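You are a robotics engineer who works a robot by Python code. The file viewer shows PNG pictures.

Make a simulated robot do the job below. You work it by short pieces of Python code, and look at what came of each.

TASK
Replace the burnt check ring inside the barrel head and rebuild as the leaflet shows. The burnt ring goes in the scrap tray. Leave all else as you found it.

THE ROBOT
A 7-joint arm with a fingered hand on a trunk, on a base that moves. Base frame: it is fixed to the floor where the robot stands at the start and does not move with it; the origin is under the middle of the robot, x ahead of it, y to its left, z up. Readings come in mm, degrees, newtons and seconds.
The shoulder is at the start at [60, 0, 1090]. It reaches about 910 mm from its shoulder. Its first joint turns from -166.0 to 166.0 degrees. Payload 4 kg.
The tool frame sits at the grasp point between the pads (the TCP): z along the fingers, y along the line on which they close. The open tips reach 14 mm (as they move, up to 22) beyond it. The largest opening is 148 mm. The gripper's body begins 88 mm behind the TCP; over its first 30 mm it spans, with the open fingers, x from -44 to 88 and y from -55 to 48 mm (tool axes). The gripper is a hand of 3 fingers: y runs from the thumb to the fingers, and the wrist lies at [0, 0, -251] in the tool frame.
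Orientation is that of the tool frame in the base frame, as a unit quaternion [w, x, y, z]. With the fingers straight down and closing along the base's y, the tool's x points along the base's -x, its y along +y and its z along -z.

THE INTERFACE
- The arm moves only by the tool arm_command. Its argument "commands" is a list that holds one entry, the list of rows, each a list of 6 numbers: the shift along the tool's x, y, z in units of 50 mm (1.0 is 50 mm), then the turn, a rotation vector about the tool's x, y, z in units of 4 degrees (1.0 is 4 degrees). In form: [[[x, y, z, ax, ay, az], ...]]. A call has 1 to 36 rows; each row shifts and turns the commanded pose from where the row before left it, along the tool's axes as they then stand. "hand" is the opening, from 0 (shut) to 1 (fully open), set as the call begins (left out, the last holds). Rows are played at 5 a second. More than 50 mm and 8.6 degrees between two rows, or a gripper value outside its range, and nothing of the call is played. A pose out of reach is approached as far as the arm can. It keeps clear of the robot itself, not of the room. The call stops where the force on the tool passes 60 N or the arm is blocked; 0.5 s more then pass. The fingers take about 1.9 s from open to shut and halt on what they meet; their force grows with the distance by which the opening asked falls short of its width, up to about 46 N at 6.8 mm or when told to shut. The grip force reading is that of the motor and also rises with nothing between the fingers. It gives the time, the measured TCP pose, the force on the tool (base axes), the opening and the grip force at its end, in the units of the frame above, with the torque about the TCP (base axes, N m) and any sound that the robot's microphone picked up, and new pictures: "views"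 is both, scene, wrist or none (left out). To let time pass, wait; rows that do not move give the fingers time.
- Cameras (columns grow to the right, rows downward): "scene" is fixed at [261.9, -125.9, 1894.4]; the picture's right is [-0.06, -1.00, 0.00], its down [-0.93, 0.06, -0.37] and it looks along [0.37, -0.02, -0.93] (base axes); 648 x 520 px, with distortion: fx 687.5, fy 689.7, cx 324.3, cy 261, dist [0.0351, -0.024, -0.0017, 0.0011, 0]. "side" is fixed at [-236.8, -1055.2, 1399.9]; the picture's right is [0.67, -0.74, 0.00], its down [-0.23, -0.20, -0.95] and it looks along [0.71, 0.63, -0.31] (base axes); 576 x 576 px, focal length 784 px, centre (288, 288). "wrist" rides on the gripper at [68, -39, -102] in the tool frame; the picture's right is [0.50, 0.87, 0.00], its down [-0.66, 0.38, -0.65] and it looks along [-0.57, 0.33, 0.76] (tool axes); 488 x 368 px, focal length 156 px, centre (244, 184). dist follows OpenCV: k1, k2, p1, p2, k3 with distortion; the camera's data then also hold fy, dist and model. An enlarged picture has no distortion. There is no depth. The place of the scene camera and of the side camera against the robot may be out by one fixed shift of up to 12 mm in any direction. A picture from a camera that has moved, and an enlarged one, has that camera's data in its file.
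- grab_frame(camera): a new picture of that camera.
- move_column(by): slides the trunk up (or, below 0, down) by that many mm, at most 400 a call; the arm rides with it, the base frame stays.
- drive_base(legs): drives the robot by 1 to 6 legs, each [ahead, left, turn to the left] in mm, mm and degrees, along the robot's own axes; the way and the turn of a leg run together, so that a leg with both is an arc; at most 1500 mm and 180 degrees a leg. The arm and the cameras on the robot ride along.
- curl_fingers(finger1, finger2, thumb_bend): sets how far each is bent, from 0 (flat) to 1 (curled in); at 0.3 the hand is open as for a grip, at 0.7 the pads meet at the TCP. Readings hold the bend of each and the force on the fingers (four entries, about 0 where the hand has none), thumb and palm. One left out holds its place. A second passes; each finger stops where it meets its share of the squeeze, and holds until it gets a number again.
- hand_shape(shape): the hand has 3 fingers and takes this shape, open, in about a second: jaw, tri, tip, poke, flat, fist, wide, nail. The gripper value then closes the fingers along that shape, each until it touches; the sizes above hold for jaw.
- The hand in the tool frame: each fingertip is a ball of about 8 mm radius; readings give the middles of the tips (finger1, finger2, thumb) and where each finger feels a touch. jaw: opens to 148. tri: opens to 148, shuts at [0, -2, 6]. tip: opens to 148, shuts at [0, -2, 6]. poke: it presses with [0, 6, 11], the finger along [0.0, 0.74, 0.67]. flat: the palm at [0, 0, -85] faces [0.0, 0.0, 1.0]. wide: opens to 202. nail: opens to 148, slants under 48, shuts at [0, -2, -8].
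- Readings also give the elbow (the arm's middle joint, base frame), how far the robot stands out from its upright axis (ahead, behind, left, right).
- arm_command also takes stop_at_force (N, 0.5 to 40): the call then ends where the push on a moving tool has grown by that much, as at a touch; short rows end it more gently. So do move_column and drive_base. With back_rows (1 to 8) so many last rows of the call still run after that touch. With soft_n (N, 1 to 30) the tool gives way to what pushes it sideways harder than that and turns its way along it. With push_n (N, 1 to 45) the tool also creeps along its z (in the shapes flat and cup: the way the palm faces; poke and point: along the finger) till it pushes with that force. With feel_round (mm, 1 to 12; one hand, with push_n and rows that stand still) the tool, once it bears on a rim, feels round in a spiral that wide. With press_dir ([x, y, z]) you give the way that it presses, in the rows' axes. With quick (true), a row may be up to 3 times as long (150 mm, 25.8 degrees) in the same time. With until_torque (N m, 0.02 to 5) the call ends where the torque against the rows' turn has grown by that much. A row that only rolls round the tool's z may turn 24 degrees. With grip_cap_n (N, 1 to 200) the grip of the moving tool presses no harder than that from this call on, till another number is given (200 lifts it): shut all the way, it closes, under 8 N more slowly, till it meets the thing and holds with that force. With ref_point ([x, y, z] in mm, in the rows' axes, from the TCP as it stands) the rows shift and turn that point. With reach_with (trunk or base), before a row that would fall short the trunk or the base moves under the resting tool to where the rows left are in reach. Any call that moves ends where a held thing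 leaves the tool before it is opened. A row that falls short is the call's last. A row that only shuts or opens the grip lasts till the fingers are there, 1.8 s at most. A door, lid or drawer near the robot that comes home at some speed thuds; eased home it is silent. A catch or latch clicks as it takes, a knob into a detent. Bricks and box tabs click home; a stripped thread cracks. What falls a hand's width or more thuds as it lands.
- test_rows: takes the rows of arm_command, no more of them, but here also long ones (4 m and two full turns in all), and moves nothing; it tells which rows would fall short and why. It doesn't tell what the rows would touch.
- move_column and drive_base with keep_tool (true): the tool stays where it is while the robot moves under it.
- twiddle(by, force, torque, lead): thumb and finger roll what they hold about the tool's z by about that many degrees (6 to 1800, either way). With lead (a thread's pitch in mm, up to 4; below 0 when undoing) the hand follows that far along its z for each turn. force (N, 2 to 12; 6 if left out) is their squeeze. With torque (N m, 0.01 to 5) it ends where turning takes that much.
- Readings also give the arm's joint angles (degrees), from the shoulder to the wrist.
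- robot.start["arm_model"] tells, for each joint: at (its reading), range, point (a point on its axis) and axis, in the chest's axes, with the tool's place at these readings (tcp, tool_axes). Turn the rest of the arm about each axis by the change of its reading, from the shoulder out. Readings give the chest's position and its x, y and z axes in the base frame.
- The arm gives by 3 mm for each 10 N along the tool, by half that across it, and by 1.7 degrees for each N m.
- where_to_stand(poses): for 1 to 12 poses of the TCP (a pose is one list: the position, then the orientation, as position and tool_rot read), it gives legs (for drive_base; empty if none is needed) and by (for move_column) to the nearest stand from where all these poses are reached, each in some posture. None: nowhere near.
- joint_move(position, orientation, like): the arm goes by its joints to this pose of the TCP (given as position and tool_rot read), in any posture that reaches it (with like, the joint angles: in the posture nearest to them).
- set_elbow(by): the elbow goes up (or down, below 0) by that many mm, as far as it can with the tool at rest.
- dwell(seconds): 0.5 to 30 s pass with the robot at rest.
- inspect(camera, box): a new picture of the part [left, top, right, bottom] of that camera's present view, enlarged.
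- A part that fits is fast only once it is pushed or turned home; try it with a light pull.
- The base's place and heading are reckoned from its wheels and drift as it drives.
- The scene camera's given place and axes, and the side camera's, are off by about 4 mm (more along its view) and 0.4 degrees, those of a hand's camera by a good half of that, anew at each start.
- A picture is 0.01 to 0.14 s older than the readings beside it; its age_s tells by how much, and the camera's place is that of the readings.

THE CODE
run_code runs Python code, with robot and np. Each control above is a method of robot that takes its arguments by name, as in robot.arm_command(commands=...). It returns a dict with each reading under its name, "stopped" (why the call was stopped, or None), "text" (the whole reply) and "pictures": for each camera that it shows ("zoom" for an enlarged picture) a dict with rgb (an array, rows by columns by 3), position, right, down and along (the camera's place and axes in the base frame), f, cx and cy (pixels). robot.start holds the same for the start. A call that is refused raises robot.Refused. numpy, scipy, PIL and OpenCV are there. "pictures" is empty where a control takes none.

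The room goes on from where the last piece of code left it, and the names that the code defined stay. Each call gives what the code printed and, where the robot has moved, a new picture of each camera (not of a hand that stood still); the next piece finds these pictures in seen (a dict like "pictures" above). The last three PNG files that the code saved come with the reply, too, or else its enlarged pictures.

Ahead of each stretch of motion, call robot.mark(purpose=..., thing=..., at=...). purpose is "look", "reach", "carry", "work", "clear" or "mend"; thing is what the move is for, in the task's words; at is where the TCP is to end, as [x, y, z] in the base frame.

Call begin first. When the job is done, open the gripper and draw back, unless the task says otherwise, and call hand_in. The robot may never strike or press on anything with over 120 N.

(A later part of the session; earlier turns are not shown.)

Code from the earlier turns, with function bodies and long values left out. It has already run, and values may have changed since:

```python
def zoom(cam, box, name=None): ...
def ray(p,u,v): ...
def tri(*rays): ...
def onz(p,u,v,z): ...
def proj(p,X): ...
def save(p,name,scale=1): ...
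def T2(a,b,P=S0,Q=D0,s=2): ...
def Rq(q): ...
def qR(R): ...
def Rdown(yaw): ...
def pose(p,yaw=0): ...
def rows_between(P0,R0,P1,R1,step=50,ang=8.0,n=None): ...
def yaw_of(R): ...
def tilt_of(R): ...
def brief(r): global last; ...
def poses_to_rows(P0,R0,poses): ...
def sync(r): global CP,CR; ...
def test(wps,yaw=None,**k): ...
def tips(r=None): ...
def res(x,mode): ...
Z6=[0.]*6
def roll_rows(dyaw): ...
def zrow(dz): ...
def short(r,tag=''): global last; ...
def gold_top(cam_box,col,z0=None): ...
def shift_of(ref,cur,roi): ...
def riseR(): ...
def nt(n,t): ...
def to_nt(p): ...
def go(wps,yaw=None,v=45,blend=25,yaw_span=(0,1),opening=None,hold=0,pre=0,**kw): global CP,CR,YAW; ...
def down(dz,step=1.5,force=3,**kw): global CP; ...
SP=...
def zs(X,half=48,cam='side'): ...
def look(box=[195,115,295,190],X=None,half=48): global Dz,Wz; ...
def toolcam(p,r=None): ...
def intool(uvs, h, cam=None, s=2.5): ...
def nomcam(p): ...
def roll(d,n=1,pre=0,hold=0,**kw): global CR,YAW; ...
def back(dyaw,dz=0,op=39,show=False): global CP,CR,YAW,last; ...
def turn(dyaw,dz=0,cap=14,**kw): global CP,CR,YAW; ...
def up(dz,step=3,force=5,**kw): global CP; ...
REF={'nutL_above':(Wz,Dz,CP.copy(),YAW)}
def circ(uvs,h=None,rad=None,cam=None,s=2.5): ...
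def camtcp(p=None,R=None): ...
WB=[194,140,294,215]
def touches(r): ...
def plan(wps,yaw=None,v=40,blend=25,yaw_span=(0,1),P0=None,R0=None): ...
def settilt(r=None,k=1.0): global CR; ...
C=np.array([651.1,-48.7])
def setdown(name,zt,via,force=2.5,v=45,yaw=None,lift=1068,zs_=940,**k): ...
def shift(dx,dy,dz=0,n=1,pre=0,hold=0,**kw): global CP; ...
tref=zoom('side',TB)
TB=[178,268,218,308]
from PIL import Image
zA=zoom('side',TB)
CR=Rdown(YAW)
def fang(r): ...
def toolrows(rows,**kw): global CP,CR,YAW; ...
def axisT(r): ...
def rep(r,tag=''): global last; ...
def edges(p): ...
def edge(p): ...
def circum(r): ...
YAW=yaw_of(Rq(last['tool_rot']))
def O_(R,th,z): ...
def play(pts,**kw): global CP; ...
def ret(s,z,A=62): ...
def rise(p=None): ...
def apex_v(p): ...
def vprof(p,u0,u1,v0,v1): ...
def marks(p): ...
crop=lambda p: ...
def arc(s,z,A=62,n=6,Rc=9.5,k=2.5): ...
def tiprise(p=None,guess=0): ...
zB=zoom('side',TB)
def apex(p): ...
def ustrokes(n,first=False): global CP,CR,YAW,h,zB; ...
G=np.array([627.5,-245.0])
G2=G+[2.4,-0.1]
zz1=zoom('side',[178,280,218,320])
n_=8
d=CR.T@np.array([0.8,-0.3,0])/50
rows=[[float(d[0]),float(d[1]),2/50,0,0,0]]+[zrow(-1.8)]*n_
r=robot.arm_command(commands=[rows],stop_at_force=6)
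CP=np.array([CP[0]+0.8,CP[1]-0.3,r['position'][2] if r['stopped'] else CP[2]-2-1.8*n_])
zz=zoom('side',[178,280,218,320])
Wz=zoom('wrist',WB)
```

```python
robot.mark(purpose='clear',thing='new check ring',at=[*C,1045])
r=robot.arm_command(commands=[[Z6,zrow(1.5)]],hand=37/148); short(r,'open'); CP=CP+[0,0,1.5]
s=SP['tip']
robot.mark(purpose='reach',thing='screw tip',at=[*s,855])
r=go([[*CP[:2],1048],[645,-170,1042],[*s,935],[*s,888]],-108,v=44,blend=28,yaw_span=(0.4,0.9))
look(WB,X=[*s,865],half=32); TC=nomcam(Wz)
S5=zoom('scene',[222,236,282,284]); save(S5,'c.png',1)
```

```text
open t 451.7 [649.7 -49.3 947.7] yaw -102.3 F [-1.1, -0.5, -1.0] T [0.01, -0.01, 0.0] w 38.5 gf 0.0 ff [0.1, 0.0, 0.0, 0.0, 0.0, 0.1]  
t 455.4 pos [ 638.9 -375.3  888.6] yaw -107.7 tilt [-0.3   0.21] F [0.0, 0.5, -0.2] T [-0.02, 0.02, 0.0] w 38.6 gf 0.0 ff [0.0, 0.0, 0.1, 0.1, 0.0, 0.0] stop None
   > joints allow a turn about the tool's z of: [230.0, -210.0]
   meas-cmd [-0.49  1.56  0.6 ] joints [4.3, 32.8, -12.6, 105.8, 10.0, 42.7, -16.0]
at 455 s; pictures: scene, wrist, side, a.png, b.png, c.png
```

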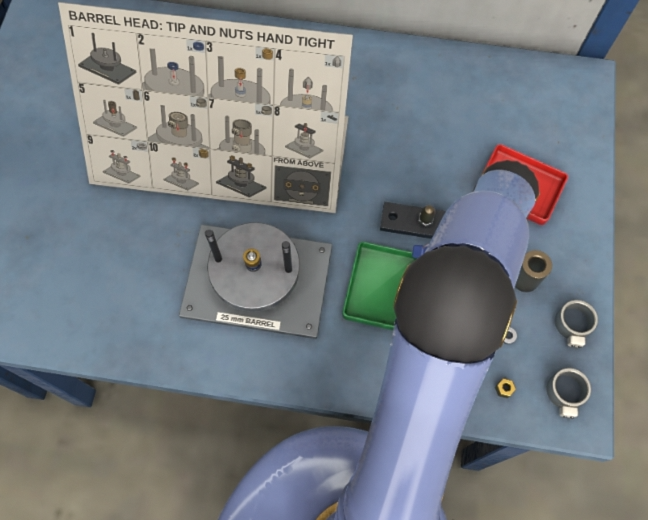

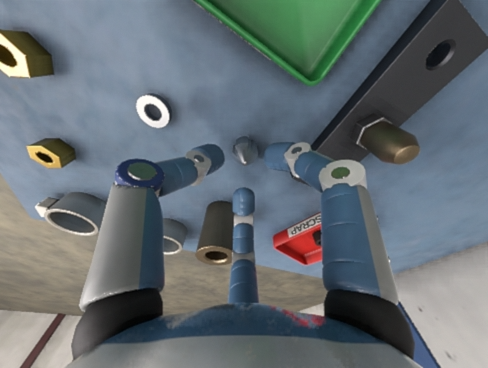

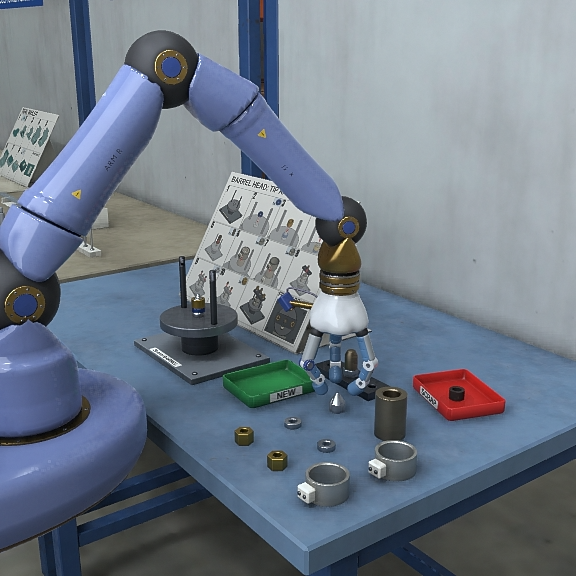

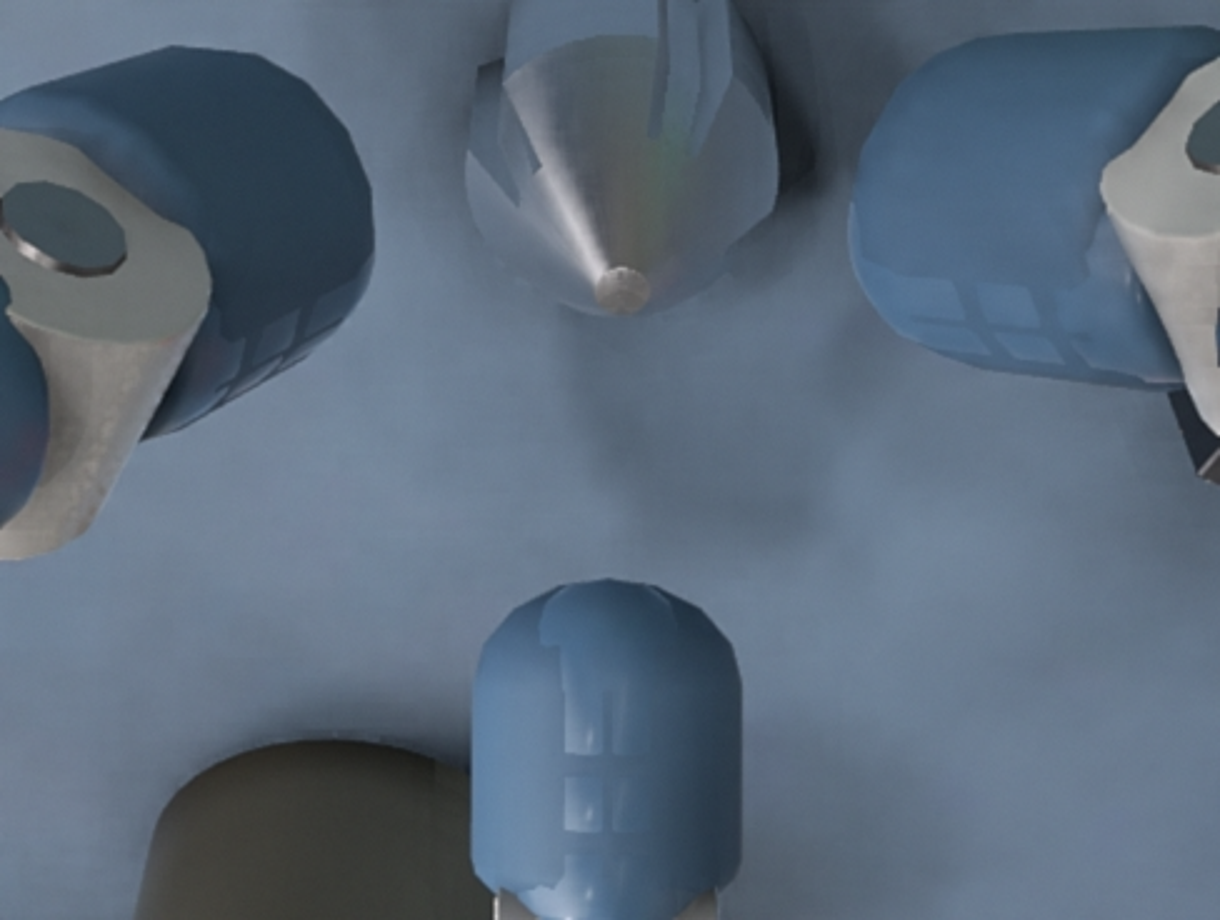

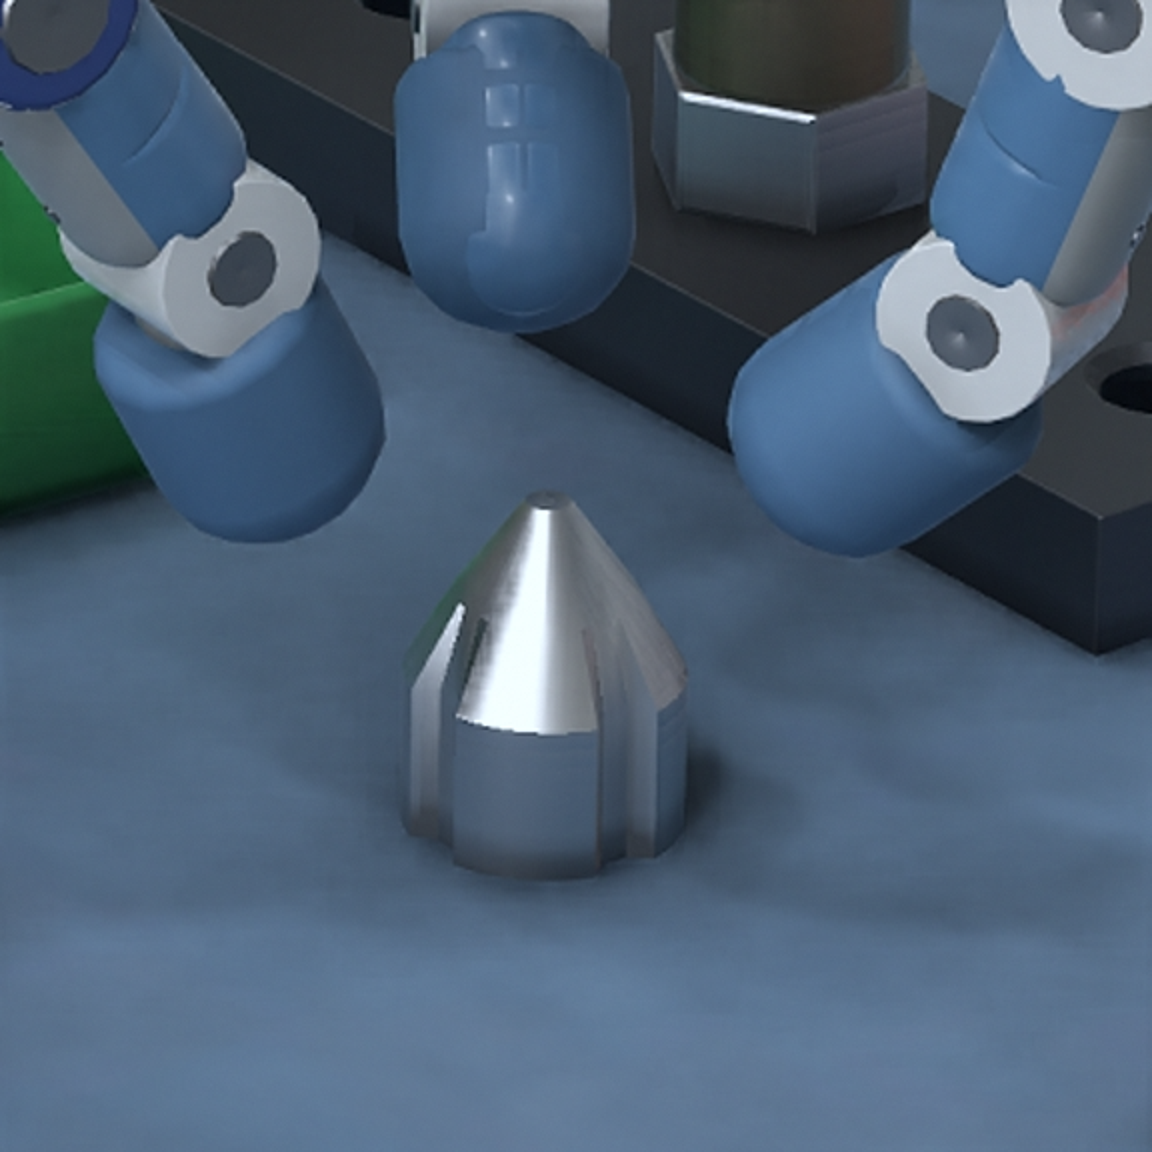

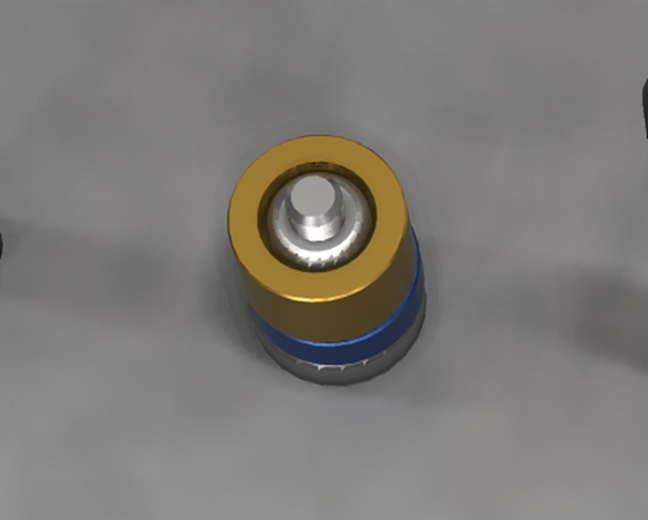

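```python
q=intool([(623,290)],-17.6)[0]; o=(CR@np.r_[q[:2],0])[:2]; print(q,o)
s2=CP[:2]+np.clip(o,-3,3)
robot.mark(purpose='reach',thing='screw tip',at=[*s2,855])
r=go([[*s2,872],[*s2,855.5]],v=12,blend=5,opening=35)
r=robot.arm_command(commands=[[Z6]*3],hand=0.1,grip_cap_n=11); short(r,'grip'); print(r['fingertips'],circum(r))
if min(r['finger forces'][0],r['finger forces'][1],r['finger forces'][4])>2.5:
    robot.mark(purpose='carry',thing='screw tip',at=[*C,968.5])
    r=go([[*s2,935],[645,-190,1042],[C[0]+0.3,C[1]-0.8,1052],[C[0]+0.3,C[1]-0.8,976]],-91.5,v=42,blend=28,yaw_span=(0.15,0.7))
Wz=zoom('wrist',WB); save(Wz,'a.png',2.5); TC=nomcam(Wz)
zz=zoom('side',TB); Image.fromarray(np.hstack([zA['rgb'],zz['rgb']])).save('b.png')
```

```text
[ 0.14  1.06 17.6 ] [ 1.05 -0.2 ]
t 456.7 pos [ 639.  -375.5  855.4] yaw -107.6 tilt [-0.39  0.14] F [0.0, -0.3, -0.1] T [0.01, -0.02, -0.05] w 34.9 gf 0.1 ff [0.3, 0.0, 0.1, 0.0, 0.0, 0.1] stop None
   > touch: [[18.6, 16.4, 14.8], -, -]
   > joints allow a turn about the tool's z of: [230.0, -210.0]
   meas-cmd [-1.45  1.56 -0.1 ] joints [5.2, 36.8, -11.4, 106.4, 11.0, 38.2, -16.9]
grip t 458.3 [ 639.  -375.6  855.1] yaw -107.7 F [-0.3, 0.3, 0.6] T [0.01, 0.02, 0.0] w 20.9 gf 10.9 ff [9.2, 8.6, 0.0, 0.0, 8.6, 0.0]  
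[[16.4, 8.7, 5.0], [-16.9, 8.9, 4.6], [0.3, -16.3, 4.8]] (array([-0.3,  1.8]), 18.1)
t 462.1 pos [648.6 -48.3 976.3] yaw -91.1 tilt [-0.16  0.16] F [-0.2, -0.5, -0.2] T [-0.02, 0.0, -0.05] w 21.4 gf 11.2 ff [9.5, 9.6, 0.1, 0.1, 8.3, 0.1] stop None
   > touch: [[10.7, 5.9, 4.9], [-11.0, 7.6, 5.1], [-1.5, -10.0, 4.5]]
   > joints allow a turn about the tool's z of: [200.0, -240.0]
   meas-cmd [-2.8  1.2  0.3] joints [-30.6, 21.4, -2.2, 105.3, 1.3, 53.4, 17.5]
at 462 s; pictures: scene, wrist, side, a.png, b.png
```

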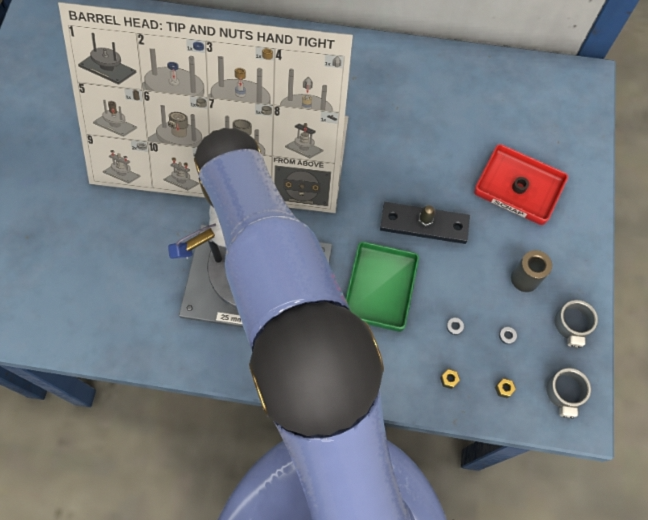

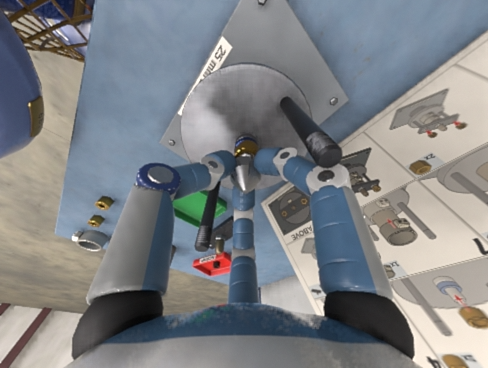

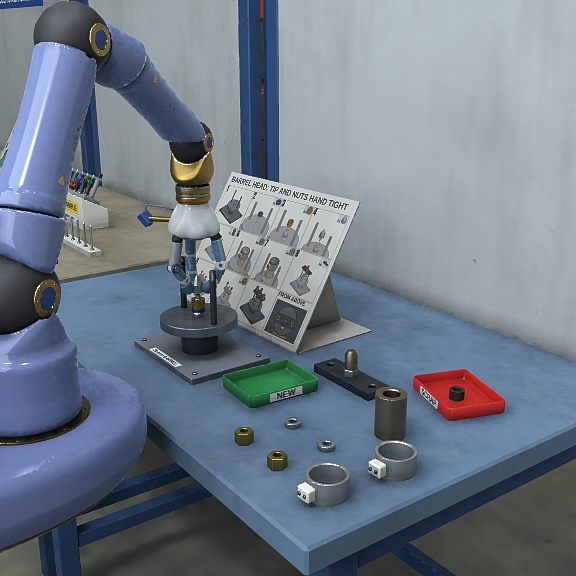

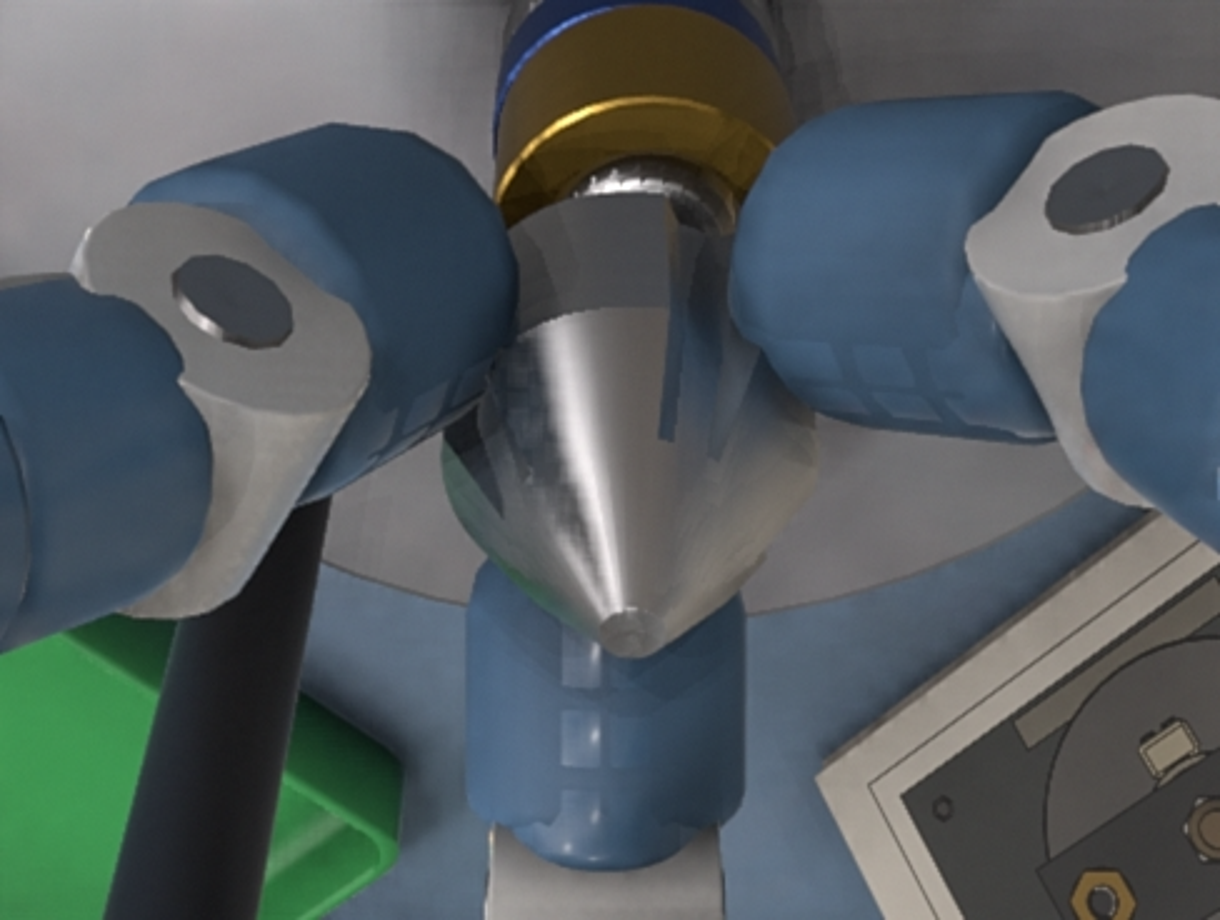

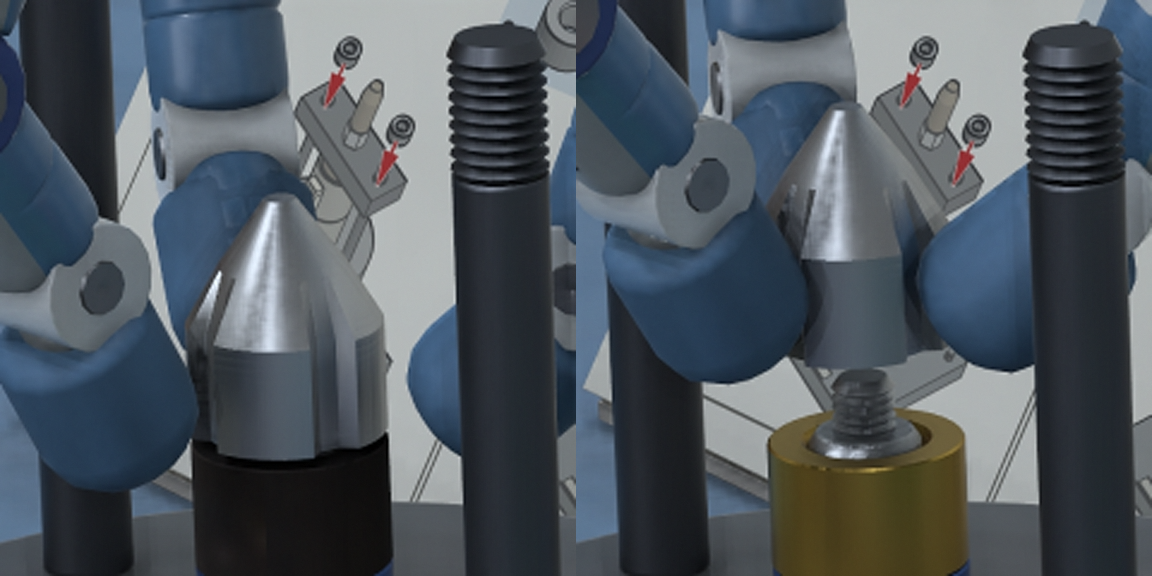

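```python
o1,_=circ([(499,195),(530,141),(580,108),(645,96),(710,108),(760,140)],h=-27.2)
q=intool([(631,632)],16.1)[0]; o2=(CR@np.r_[q[:2],0])[:2]; print(q,o2)
circ([(508,228),(550,205),(610,194),(660,195)],h=-13.9)
print('move',o1-o2)
```

```text
tool xy [0.19 3.03] rad 11.79 base offset [3.03 0.11] rms 0.04
[ -2.22   2.81 -16.1 ] [ 2.75 -2.3 ]
tool xy [-2.41  2.64] rad 13.43 base offset [ 2.58 -2.48] rms 0.05
move [0.28 2.41]
at 462 s; pictures: none, as the robot has not moved
```

```python
robot.mark(purpose='carry',thing='screw tip',at=[*C,968])
r=shift(1.5,0.1,-3.5,n=2)
Wz=zoom('wrist',WB); save(Wz,'a.png',2.5); TC=nomcam(Wz)
zz=zoom('side',TB); print(apex(zz)); Image.fromarray(np.hstack([zA['rgb'],zz['rgb']])).save('b.png')
```

```text
t 462.8 pos [650.2 -48.2 973.1] yaw -91.1 tilt [-0.16  0.16] F [-0.5, 0.0, -0.9] T [0.03, -0.02, -0.04] w 21.4 gf 11.1 ff [9.4, 9.5, 0.0, 0.0, 8.3, 0.0] stop None
   > touch: [[10.5, 6.7, 5.1], [-11.0, 7.8, 5.1], [-1.8, -9.9, 5.4]]
   > joints allow a turn about the tool's z of: [200.0, -240.0]
(9.94, 0.61, 20)
at 463 s; pictures: scene, wrist, side, a.png, b.png
```

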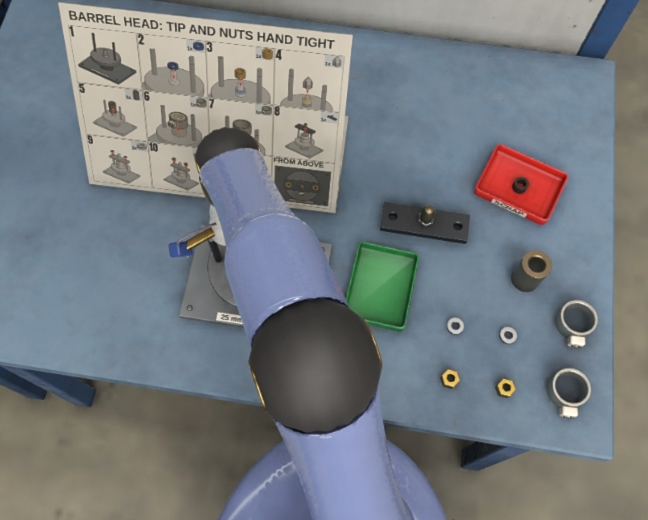

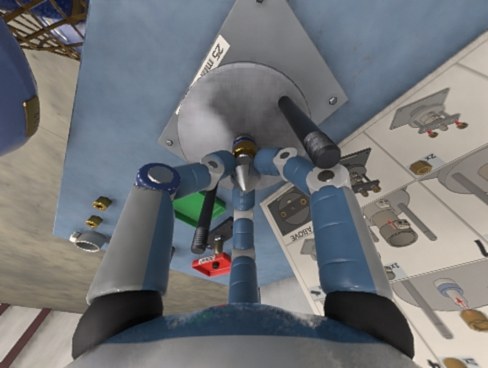

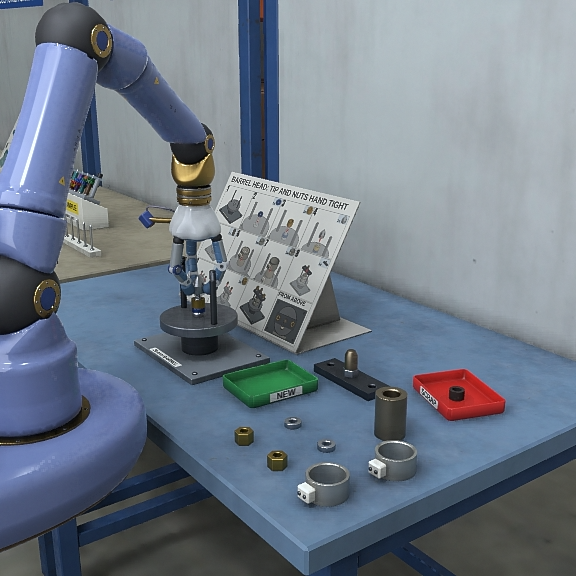

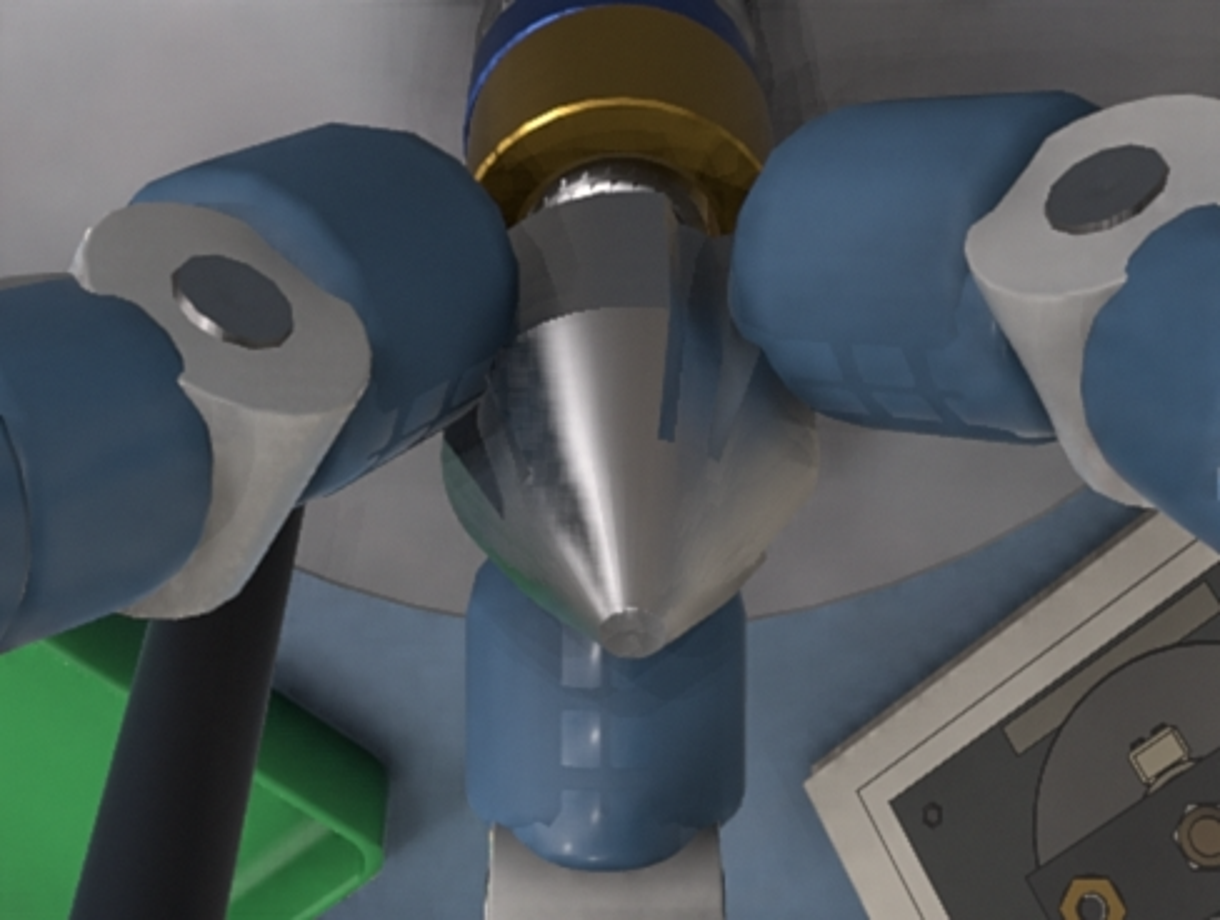

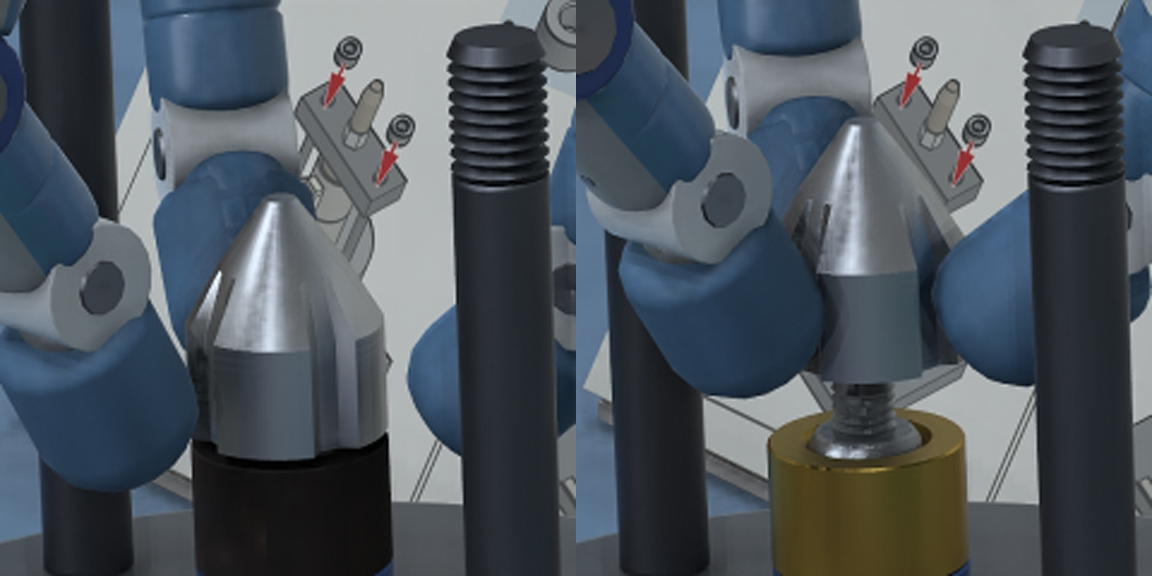

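```python
d=CR.T@np.array([-0.5,0.2,0])/50
rows=[[float(d[0]),float(d[1]),1.3/50,0,0,0]]+[zrow(-1.1)]*7
r=robot.arm_command(commands=[rows],stop_at_force=3); brief(r)
CP=np.array([CP[0]-0.5,CP[1]+0.2,r['position'][2] if r['stopped'] else CP[2]-1.3-7.7])
Wz=zoom('wrist',WB); save(Wz,'a.png',2.5); TC=nomcam(Wz)
zz=zoom('side',TB); print(apex(zz),CP); Image.fromarray(np.hstack([zA['rgb'],zz['rgb']])).save('b.png')
```

```text
t 464.7 pos [649.1 -47.9 967.5] yaw -91.1 tilt [-0.16  0.16] F [-1.5, 0.0, -2.8] T [0.01, 0.03, 0.02] w 21.3 gf 11.0 ff [9.6, 9.7, 0.1, 0.0, 8.3, 0.1] stop stopped in row 7: the force on the tool changed by as much as was asked; the commanded pose now lies on the row's line, as far along as the tool got
   > touch: [[9.6, 7.1, 4.7], [-11.3, 6.2, 3.9], [-1.7, -9.9, 5.3]]
   > joints allow a turn about the tool's z of: [200.0, -240.0]
   > stopped in row 7: the force on the tool changed by as much as was asked; the commanded pose now lies on the row's line, as far along as the tool got
(3.82, -0.25, 20) [652.4 -49.2 967.5]
at 465 s; pictures: scene, wrist, side, a.png, b.png
```

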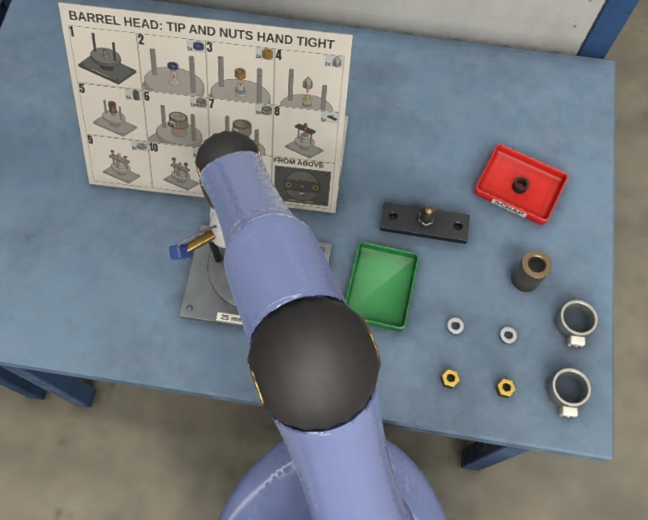

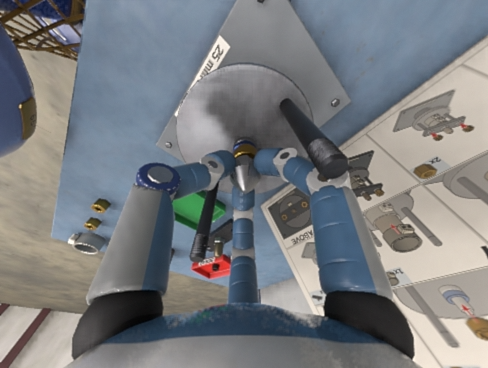

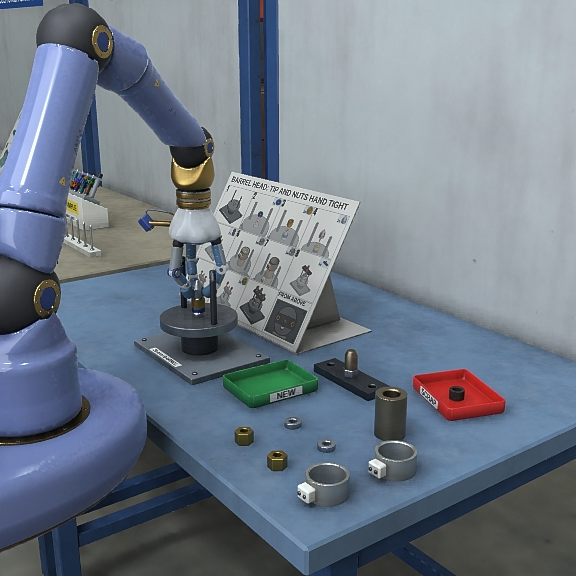

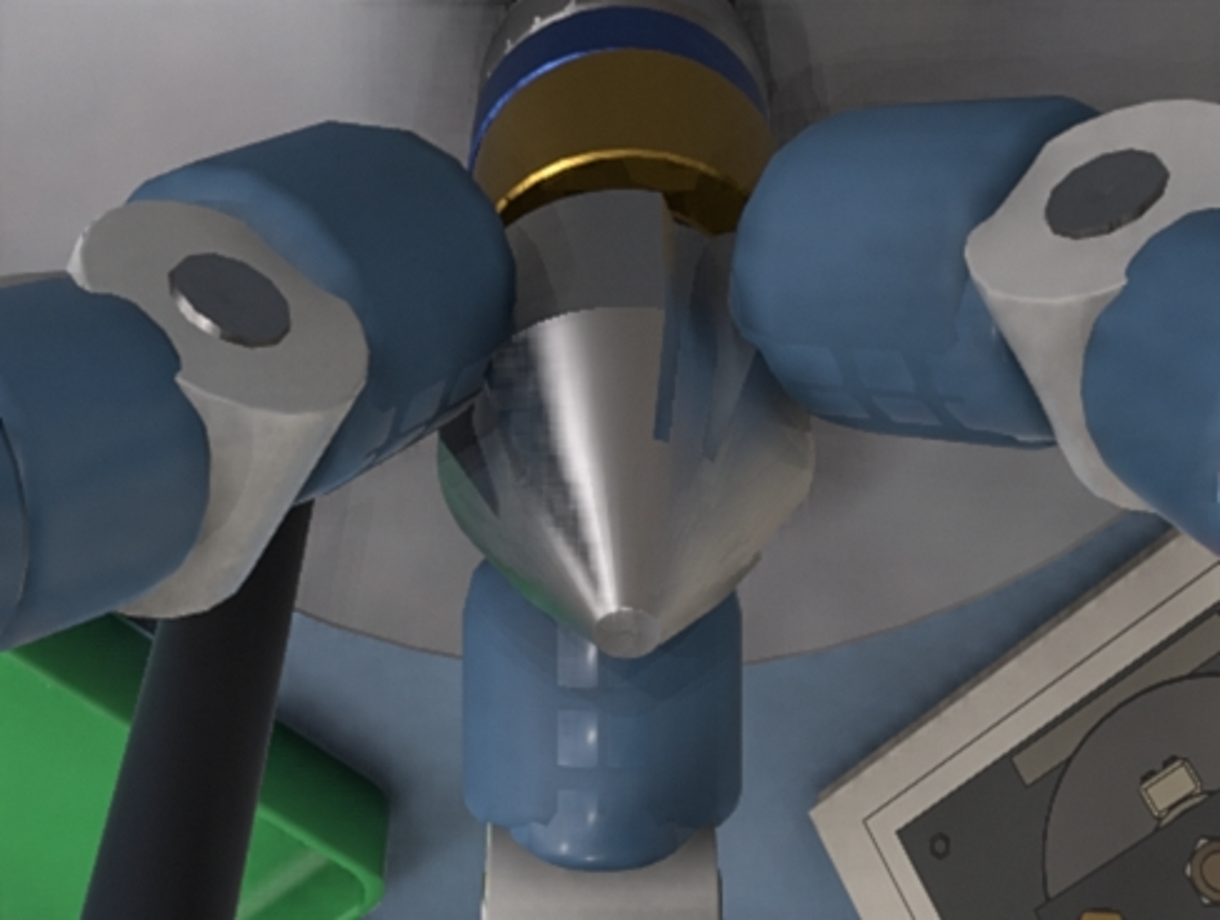

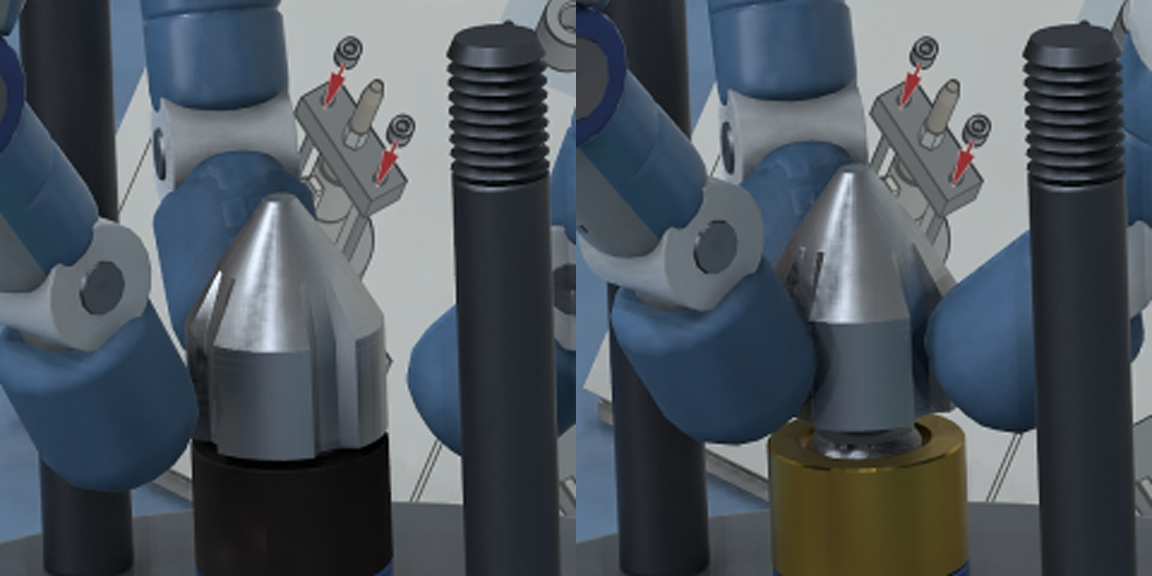

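```python
robot.mark(purpose='work',thing='screw tip',at=[*C,967])
ims=[]
def cw(dz,close=True):
    global YAW,CR,CP,zB
    r=robot.arm_command(commands=[([Z6] if close else [])+[[0,0,-dz/2/50,0,0,11.25/4]]*2],hand=0.1,grip_cap_n=11)
    if r['stopped']: short(r); sync(r); return r
    YAW-=22.5; CR=Rdown(YAW); CP=CP+[0,0,dz]; short(r,'cw')
    zB=zoom('side',TB); print('    ',apex(zB)); ims.append(zB['rgb']); return r
r=cw(-1.2,False)
for i in range(2):
    r=back(22.5,0.6 if i==0 else 0,op=33)
    r=cw(-0.6 if i==0 else 2.0)
    if r['stopped']: break
Image.fromarray(np.hstack([i[120:520,130:430] for i in ims])).save('a.png')
print(CP,YAW)
```

```text
cw t 465.4 [649.4 -47.6 967.2] yaw -113.8 F [0.0, 2.9, 0.3] T [0.03, 0.02, -0.01] w 21.3 gf 10.8 ff [10.9, 8.6, 0.0, 0.0, 8.9, 0.1]  
     (3.66, 0.0, 8)
cw t 469.3 [651.2 -49.4 966.3] yaw -113.7 F [0.3, -0.1, 0.4] T [0.01, 0.02, 0.01] w 22.0 gf 7.6 ff [6.8, 5.7, 0.1, 0.0, 5.7, 0.0]  
     (3.59, 0.0, 5)
cw t 472.7 [650.2 -48.6 965.5] yaw -113.7 F [-0.3, 0.2, -5.3] T [0.03, -0.01, 0.03] w 20.6 gf 10.8 ff [6.3, 7.1, 0.0, 0.0, 6.2, 0.0]  
     (3.55, 0.0, 7)
[652.4 -49.2 968.3] -114.0
at 473 s; pictures: scene, wrist, side, a.png
```

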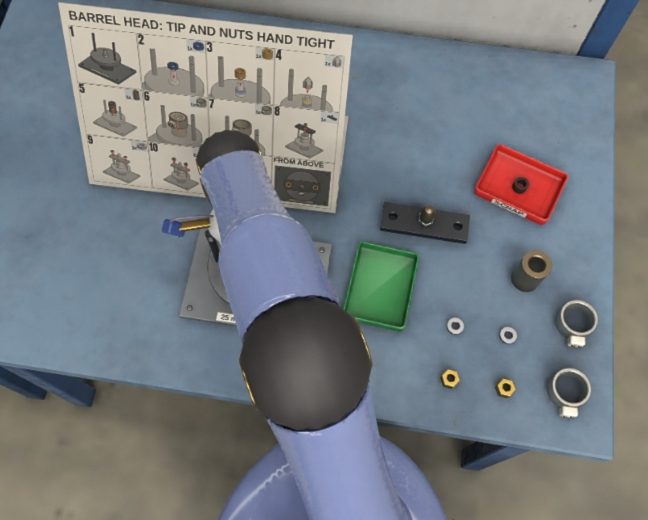

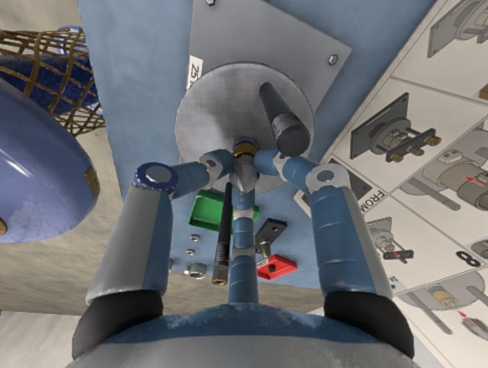

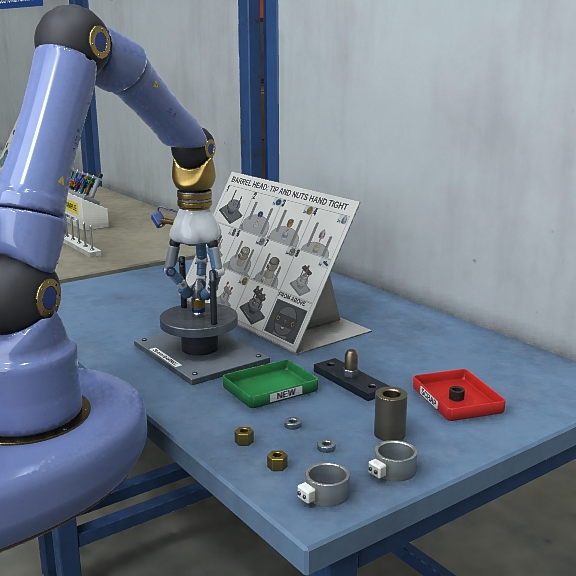

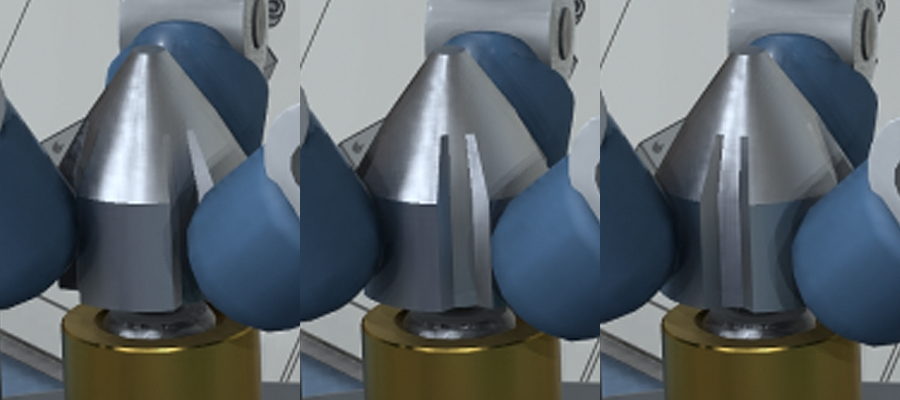

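```python
robot.mark(purpose='work',thing='screw tip',at=list(O_(24,-66,966.5)))
r=go([O_(27,30,968.8),O_(23,66,968.8)],-102.3,opening=44,pre=1,v=12,blend=4,yaw_span=(0,0.5),grip_cap_n=14)
h=3.55; ims=[]
for i in range(10):
    z_=966.3+0.7*h
    r=play((ret(-1,z_,A=66)[2:] if i else [])+arc(-1,z_,A=66,n=7)+ret(-1,z_,A=66)[:2]); rep(r,'stroke')
    zB=zoom('side',TB); a_=apex(zB); print('    ',a_); ims.append(zB['rgb'])
    d=h-a_[0]; h=a_[0]
    if r['stopped'] or h<0.55 or d<0.15 or abs(a_[1])>0.5: break
Image.fromarray(np.hstack([i[120:520,130:430] for i in ims[-6:]])).save('a.png')
```

```text
t 475.6 pos [664.1 -72.3 968.5] yaw -102.2 tilt [-0.47  0.21] F [0.5, 0.2, -0.7] T [0.0, -0.02, 0.01] w 44.7 gf 0.1 ff [0.1, 0.0, 0.0, 0.1, 0.0, 0.1] stop None
   > joints allow a turn about the tool's z of: [200.0, -250.0]
   meas-cmd [-2.5   1.28 -0.3 ] joints [-28.4, 23.6, -4.0, 103.6, 2.4, 53.3, 24.1]
stroke t 478.0 pos n,t [ 5.4 11.4] z 968.1 cmd [ 6.8 12.2] F n,t,z [ 0.5  0.  -0.6] Taxis -0.006 ff [0.0, 0.1, 0.1, 0.1, 0.0, 0.1] thumb [0.6, -27.0, 6.9] None 
     (3.14, 0.0, 10)
stroke t 480.8 pos n,t [ 5.8 13.4] z 967.1 cmd [ 6.8 12.2] F n,t,z [-1.4 -0.7  0. ] Taxis 0.014 ff [0.0, 0.1, 0.0, 0.1, 0.0, 0.1] thumb [0.6, -27.0, 6.9] None 
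     (2.69, 0.0, 11)
stroke t 483.7 pos n,t [ 3.5 12.4] z 967.4 cmd [ 6.8 12.2] F n,t,z [-0.8 -0.8  0.6] Taxis 0.028 ff [0.0, 0.0, 0.0, 0.0, 0.1, 0.0] thumb [-0.1, -27.3, 5.0] None 
     (2.33, 0.12, 11)
stroke t 486.6 pos n,t [ 5.8 11.2] z 967.3 cmd [ 6.8 12.2] F n,t,z [-0.7 -0.5 -0.3] Taxis -0.015 ff [0.0, 0.0, 0.0, 0.1, 0.1, 0.1] thumb [0.1, -27.4, 5.0] None 
     (1.87, 0.0, 10)
stroke t 489.5 pos n,t [ 4.6 12.8] z 967.0 cmd [ 6.8 12.2] F n,t,z [ 0.3  0.2 -0.3] Taxis -0.013 ff [0.1, 0.0, 0.0, 0.0, 0.0, 0.0] thumb [-0.6, -28.0, 6.5] None 
     (1.45, 0.0, 9)
stroke t 492.4 pos n,t [ 4.7 12.7] z 966.7 cmd [ 6.8 12.2] F n,t,z [-0.9  0.  -0.3] Taxis 0.002 ff [0.1, 0.0, 0.1, 0.0, 0.0, 0.0] thumb [-0.6, -28.0, 6.5] None 
     (1.13, 0.0, 9)
stroke t 495.2 pos n,t [ 4.9 12.3] z 966.9 cmd [ 6.8 12.2] F n,t,z [ 0.3 -0.5 -0.2] Taxis -0.017 ff [0.0, 0.1, 0.0, 0.1, 0.0, 0.1] thumb [-0.4, -28.0, 5.1] None 
     (0.76, 0.12, 11)
stroke t 498.0 pos n,t [ 5.4 14.2] z 967.7 cmd [ 6.8 12.2] F n,t,z [-0.1  0.2  0.4] Taxis -0.037 ff [0.1, 0.1, 0.0, 0.0, 0.0, 0.0] thumb [-0.4, -28.0, 5.1] None 
     (0.35, 0.12, 11)
at 498 s; pictures: scene, wrist, side, a.png
```

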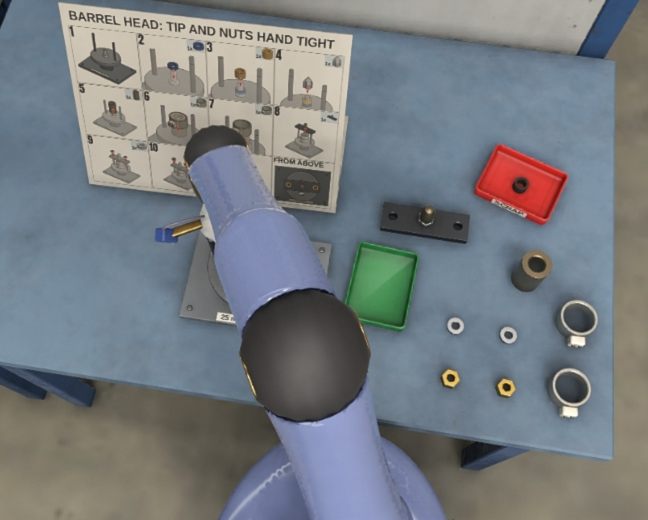

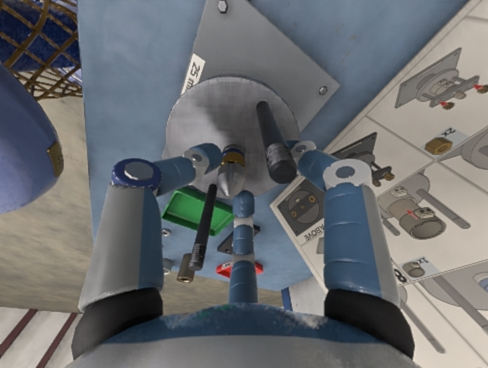

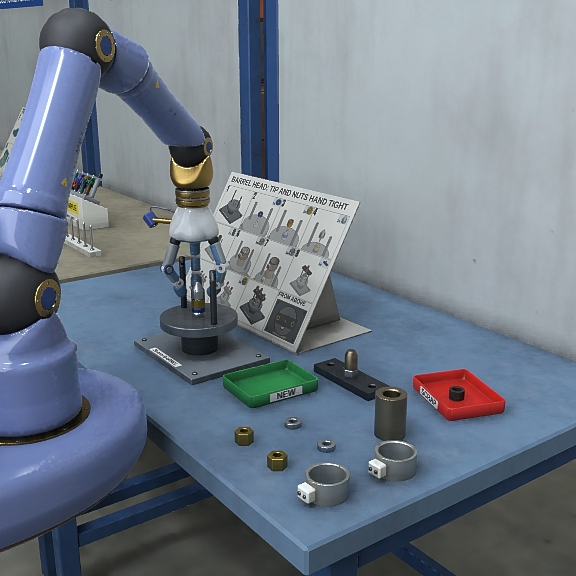

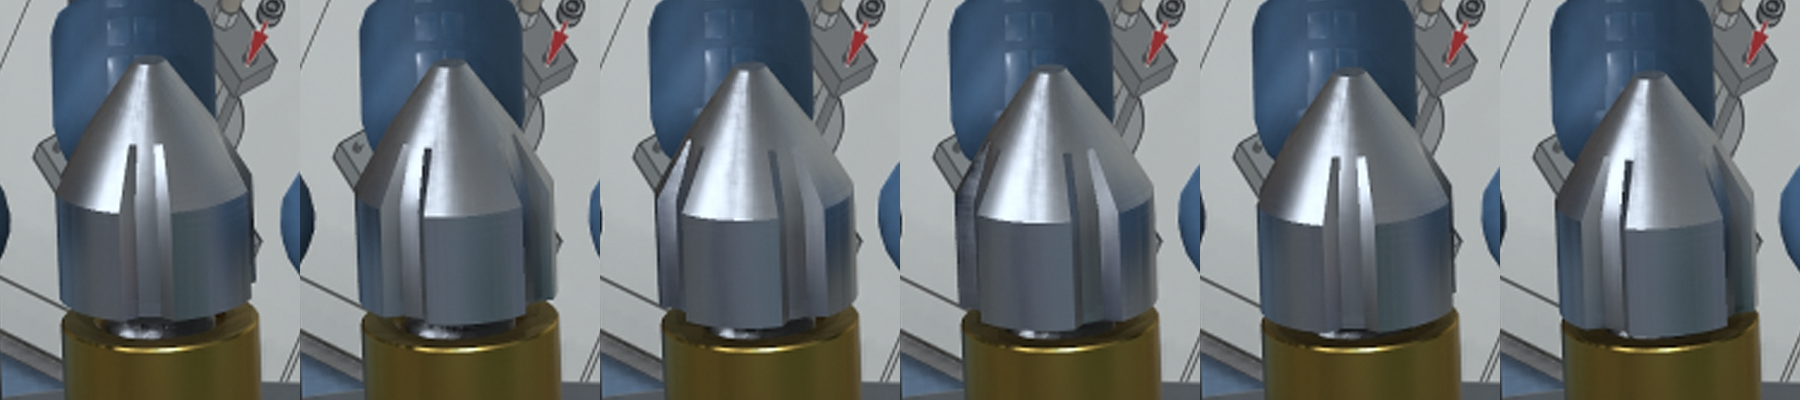

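```python
z_=966.3
r=play(ret(-1,z_,A=66)[2:]+arc(-1,z_,A=66,n=7,Rc=8.5,k=3)+ret(-1,z_,A=66)[:2]); rep(r,'stroke')
zB=zoom('side',TB); print(apex(zB),tiprise(zB,0),edges(zB))
Image.fromarray(np.hstack([tref['rgb'],zB['rgb']])).save('a.png')
```

```text
stroke t 500.9 pos n,t [ 4.4 10.8] z 966.0 cmd [ 6.8 12.2] F n,t,z [-0.1 -0.1  0.2] Taxis -0.010 ff [0.1, 0.0, 0.1, 0.0, 0.1, 0.1] thumb [-0.1, -27.3, 4.7] None 
(0.06, 0.12, 11) [1.77, 0.02, 0.22, 0.24] [305.7, 336.95, 362.1]
at 501 s; pictures: scene, wrist, side, a.png
```

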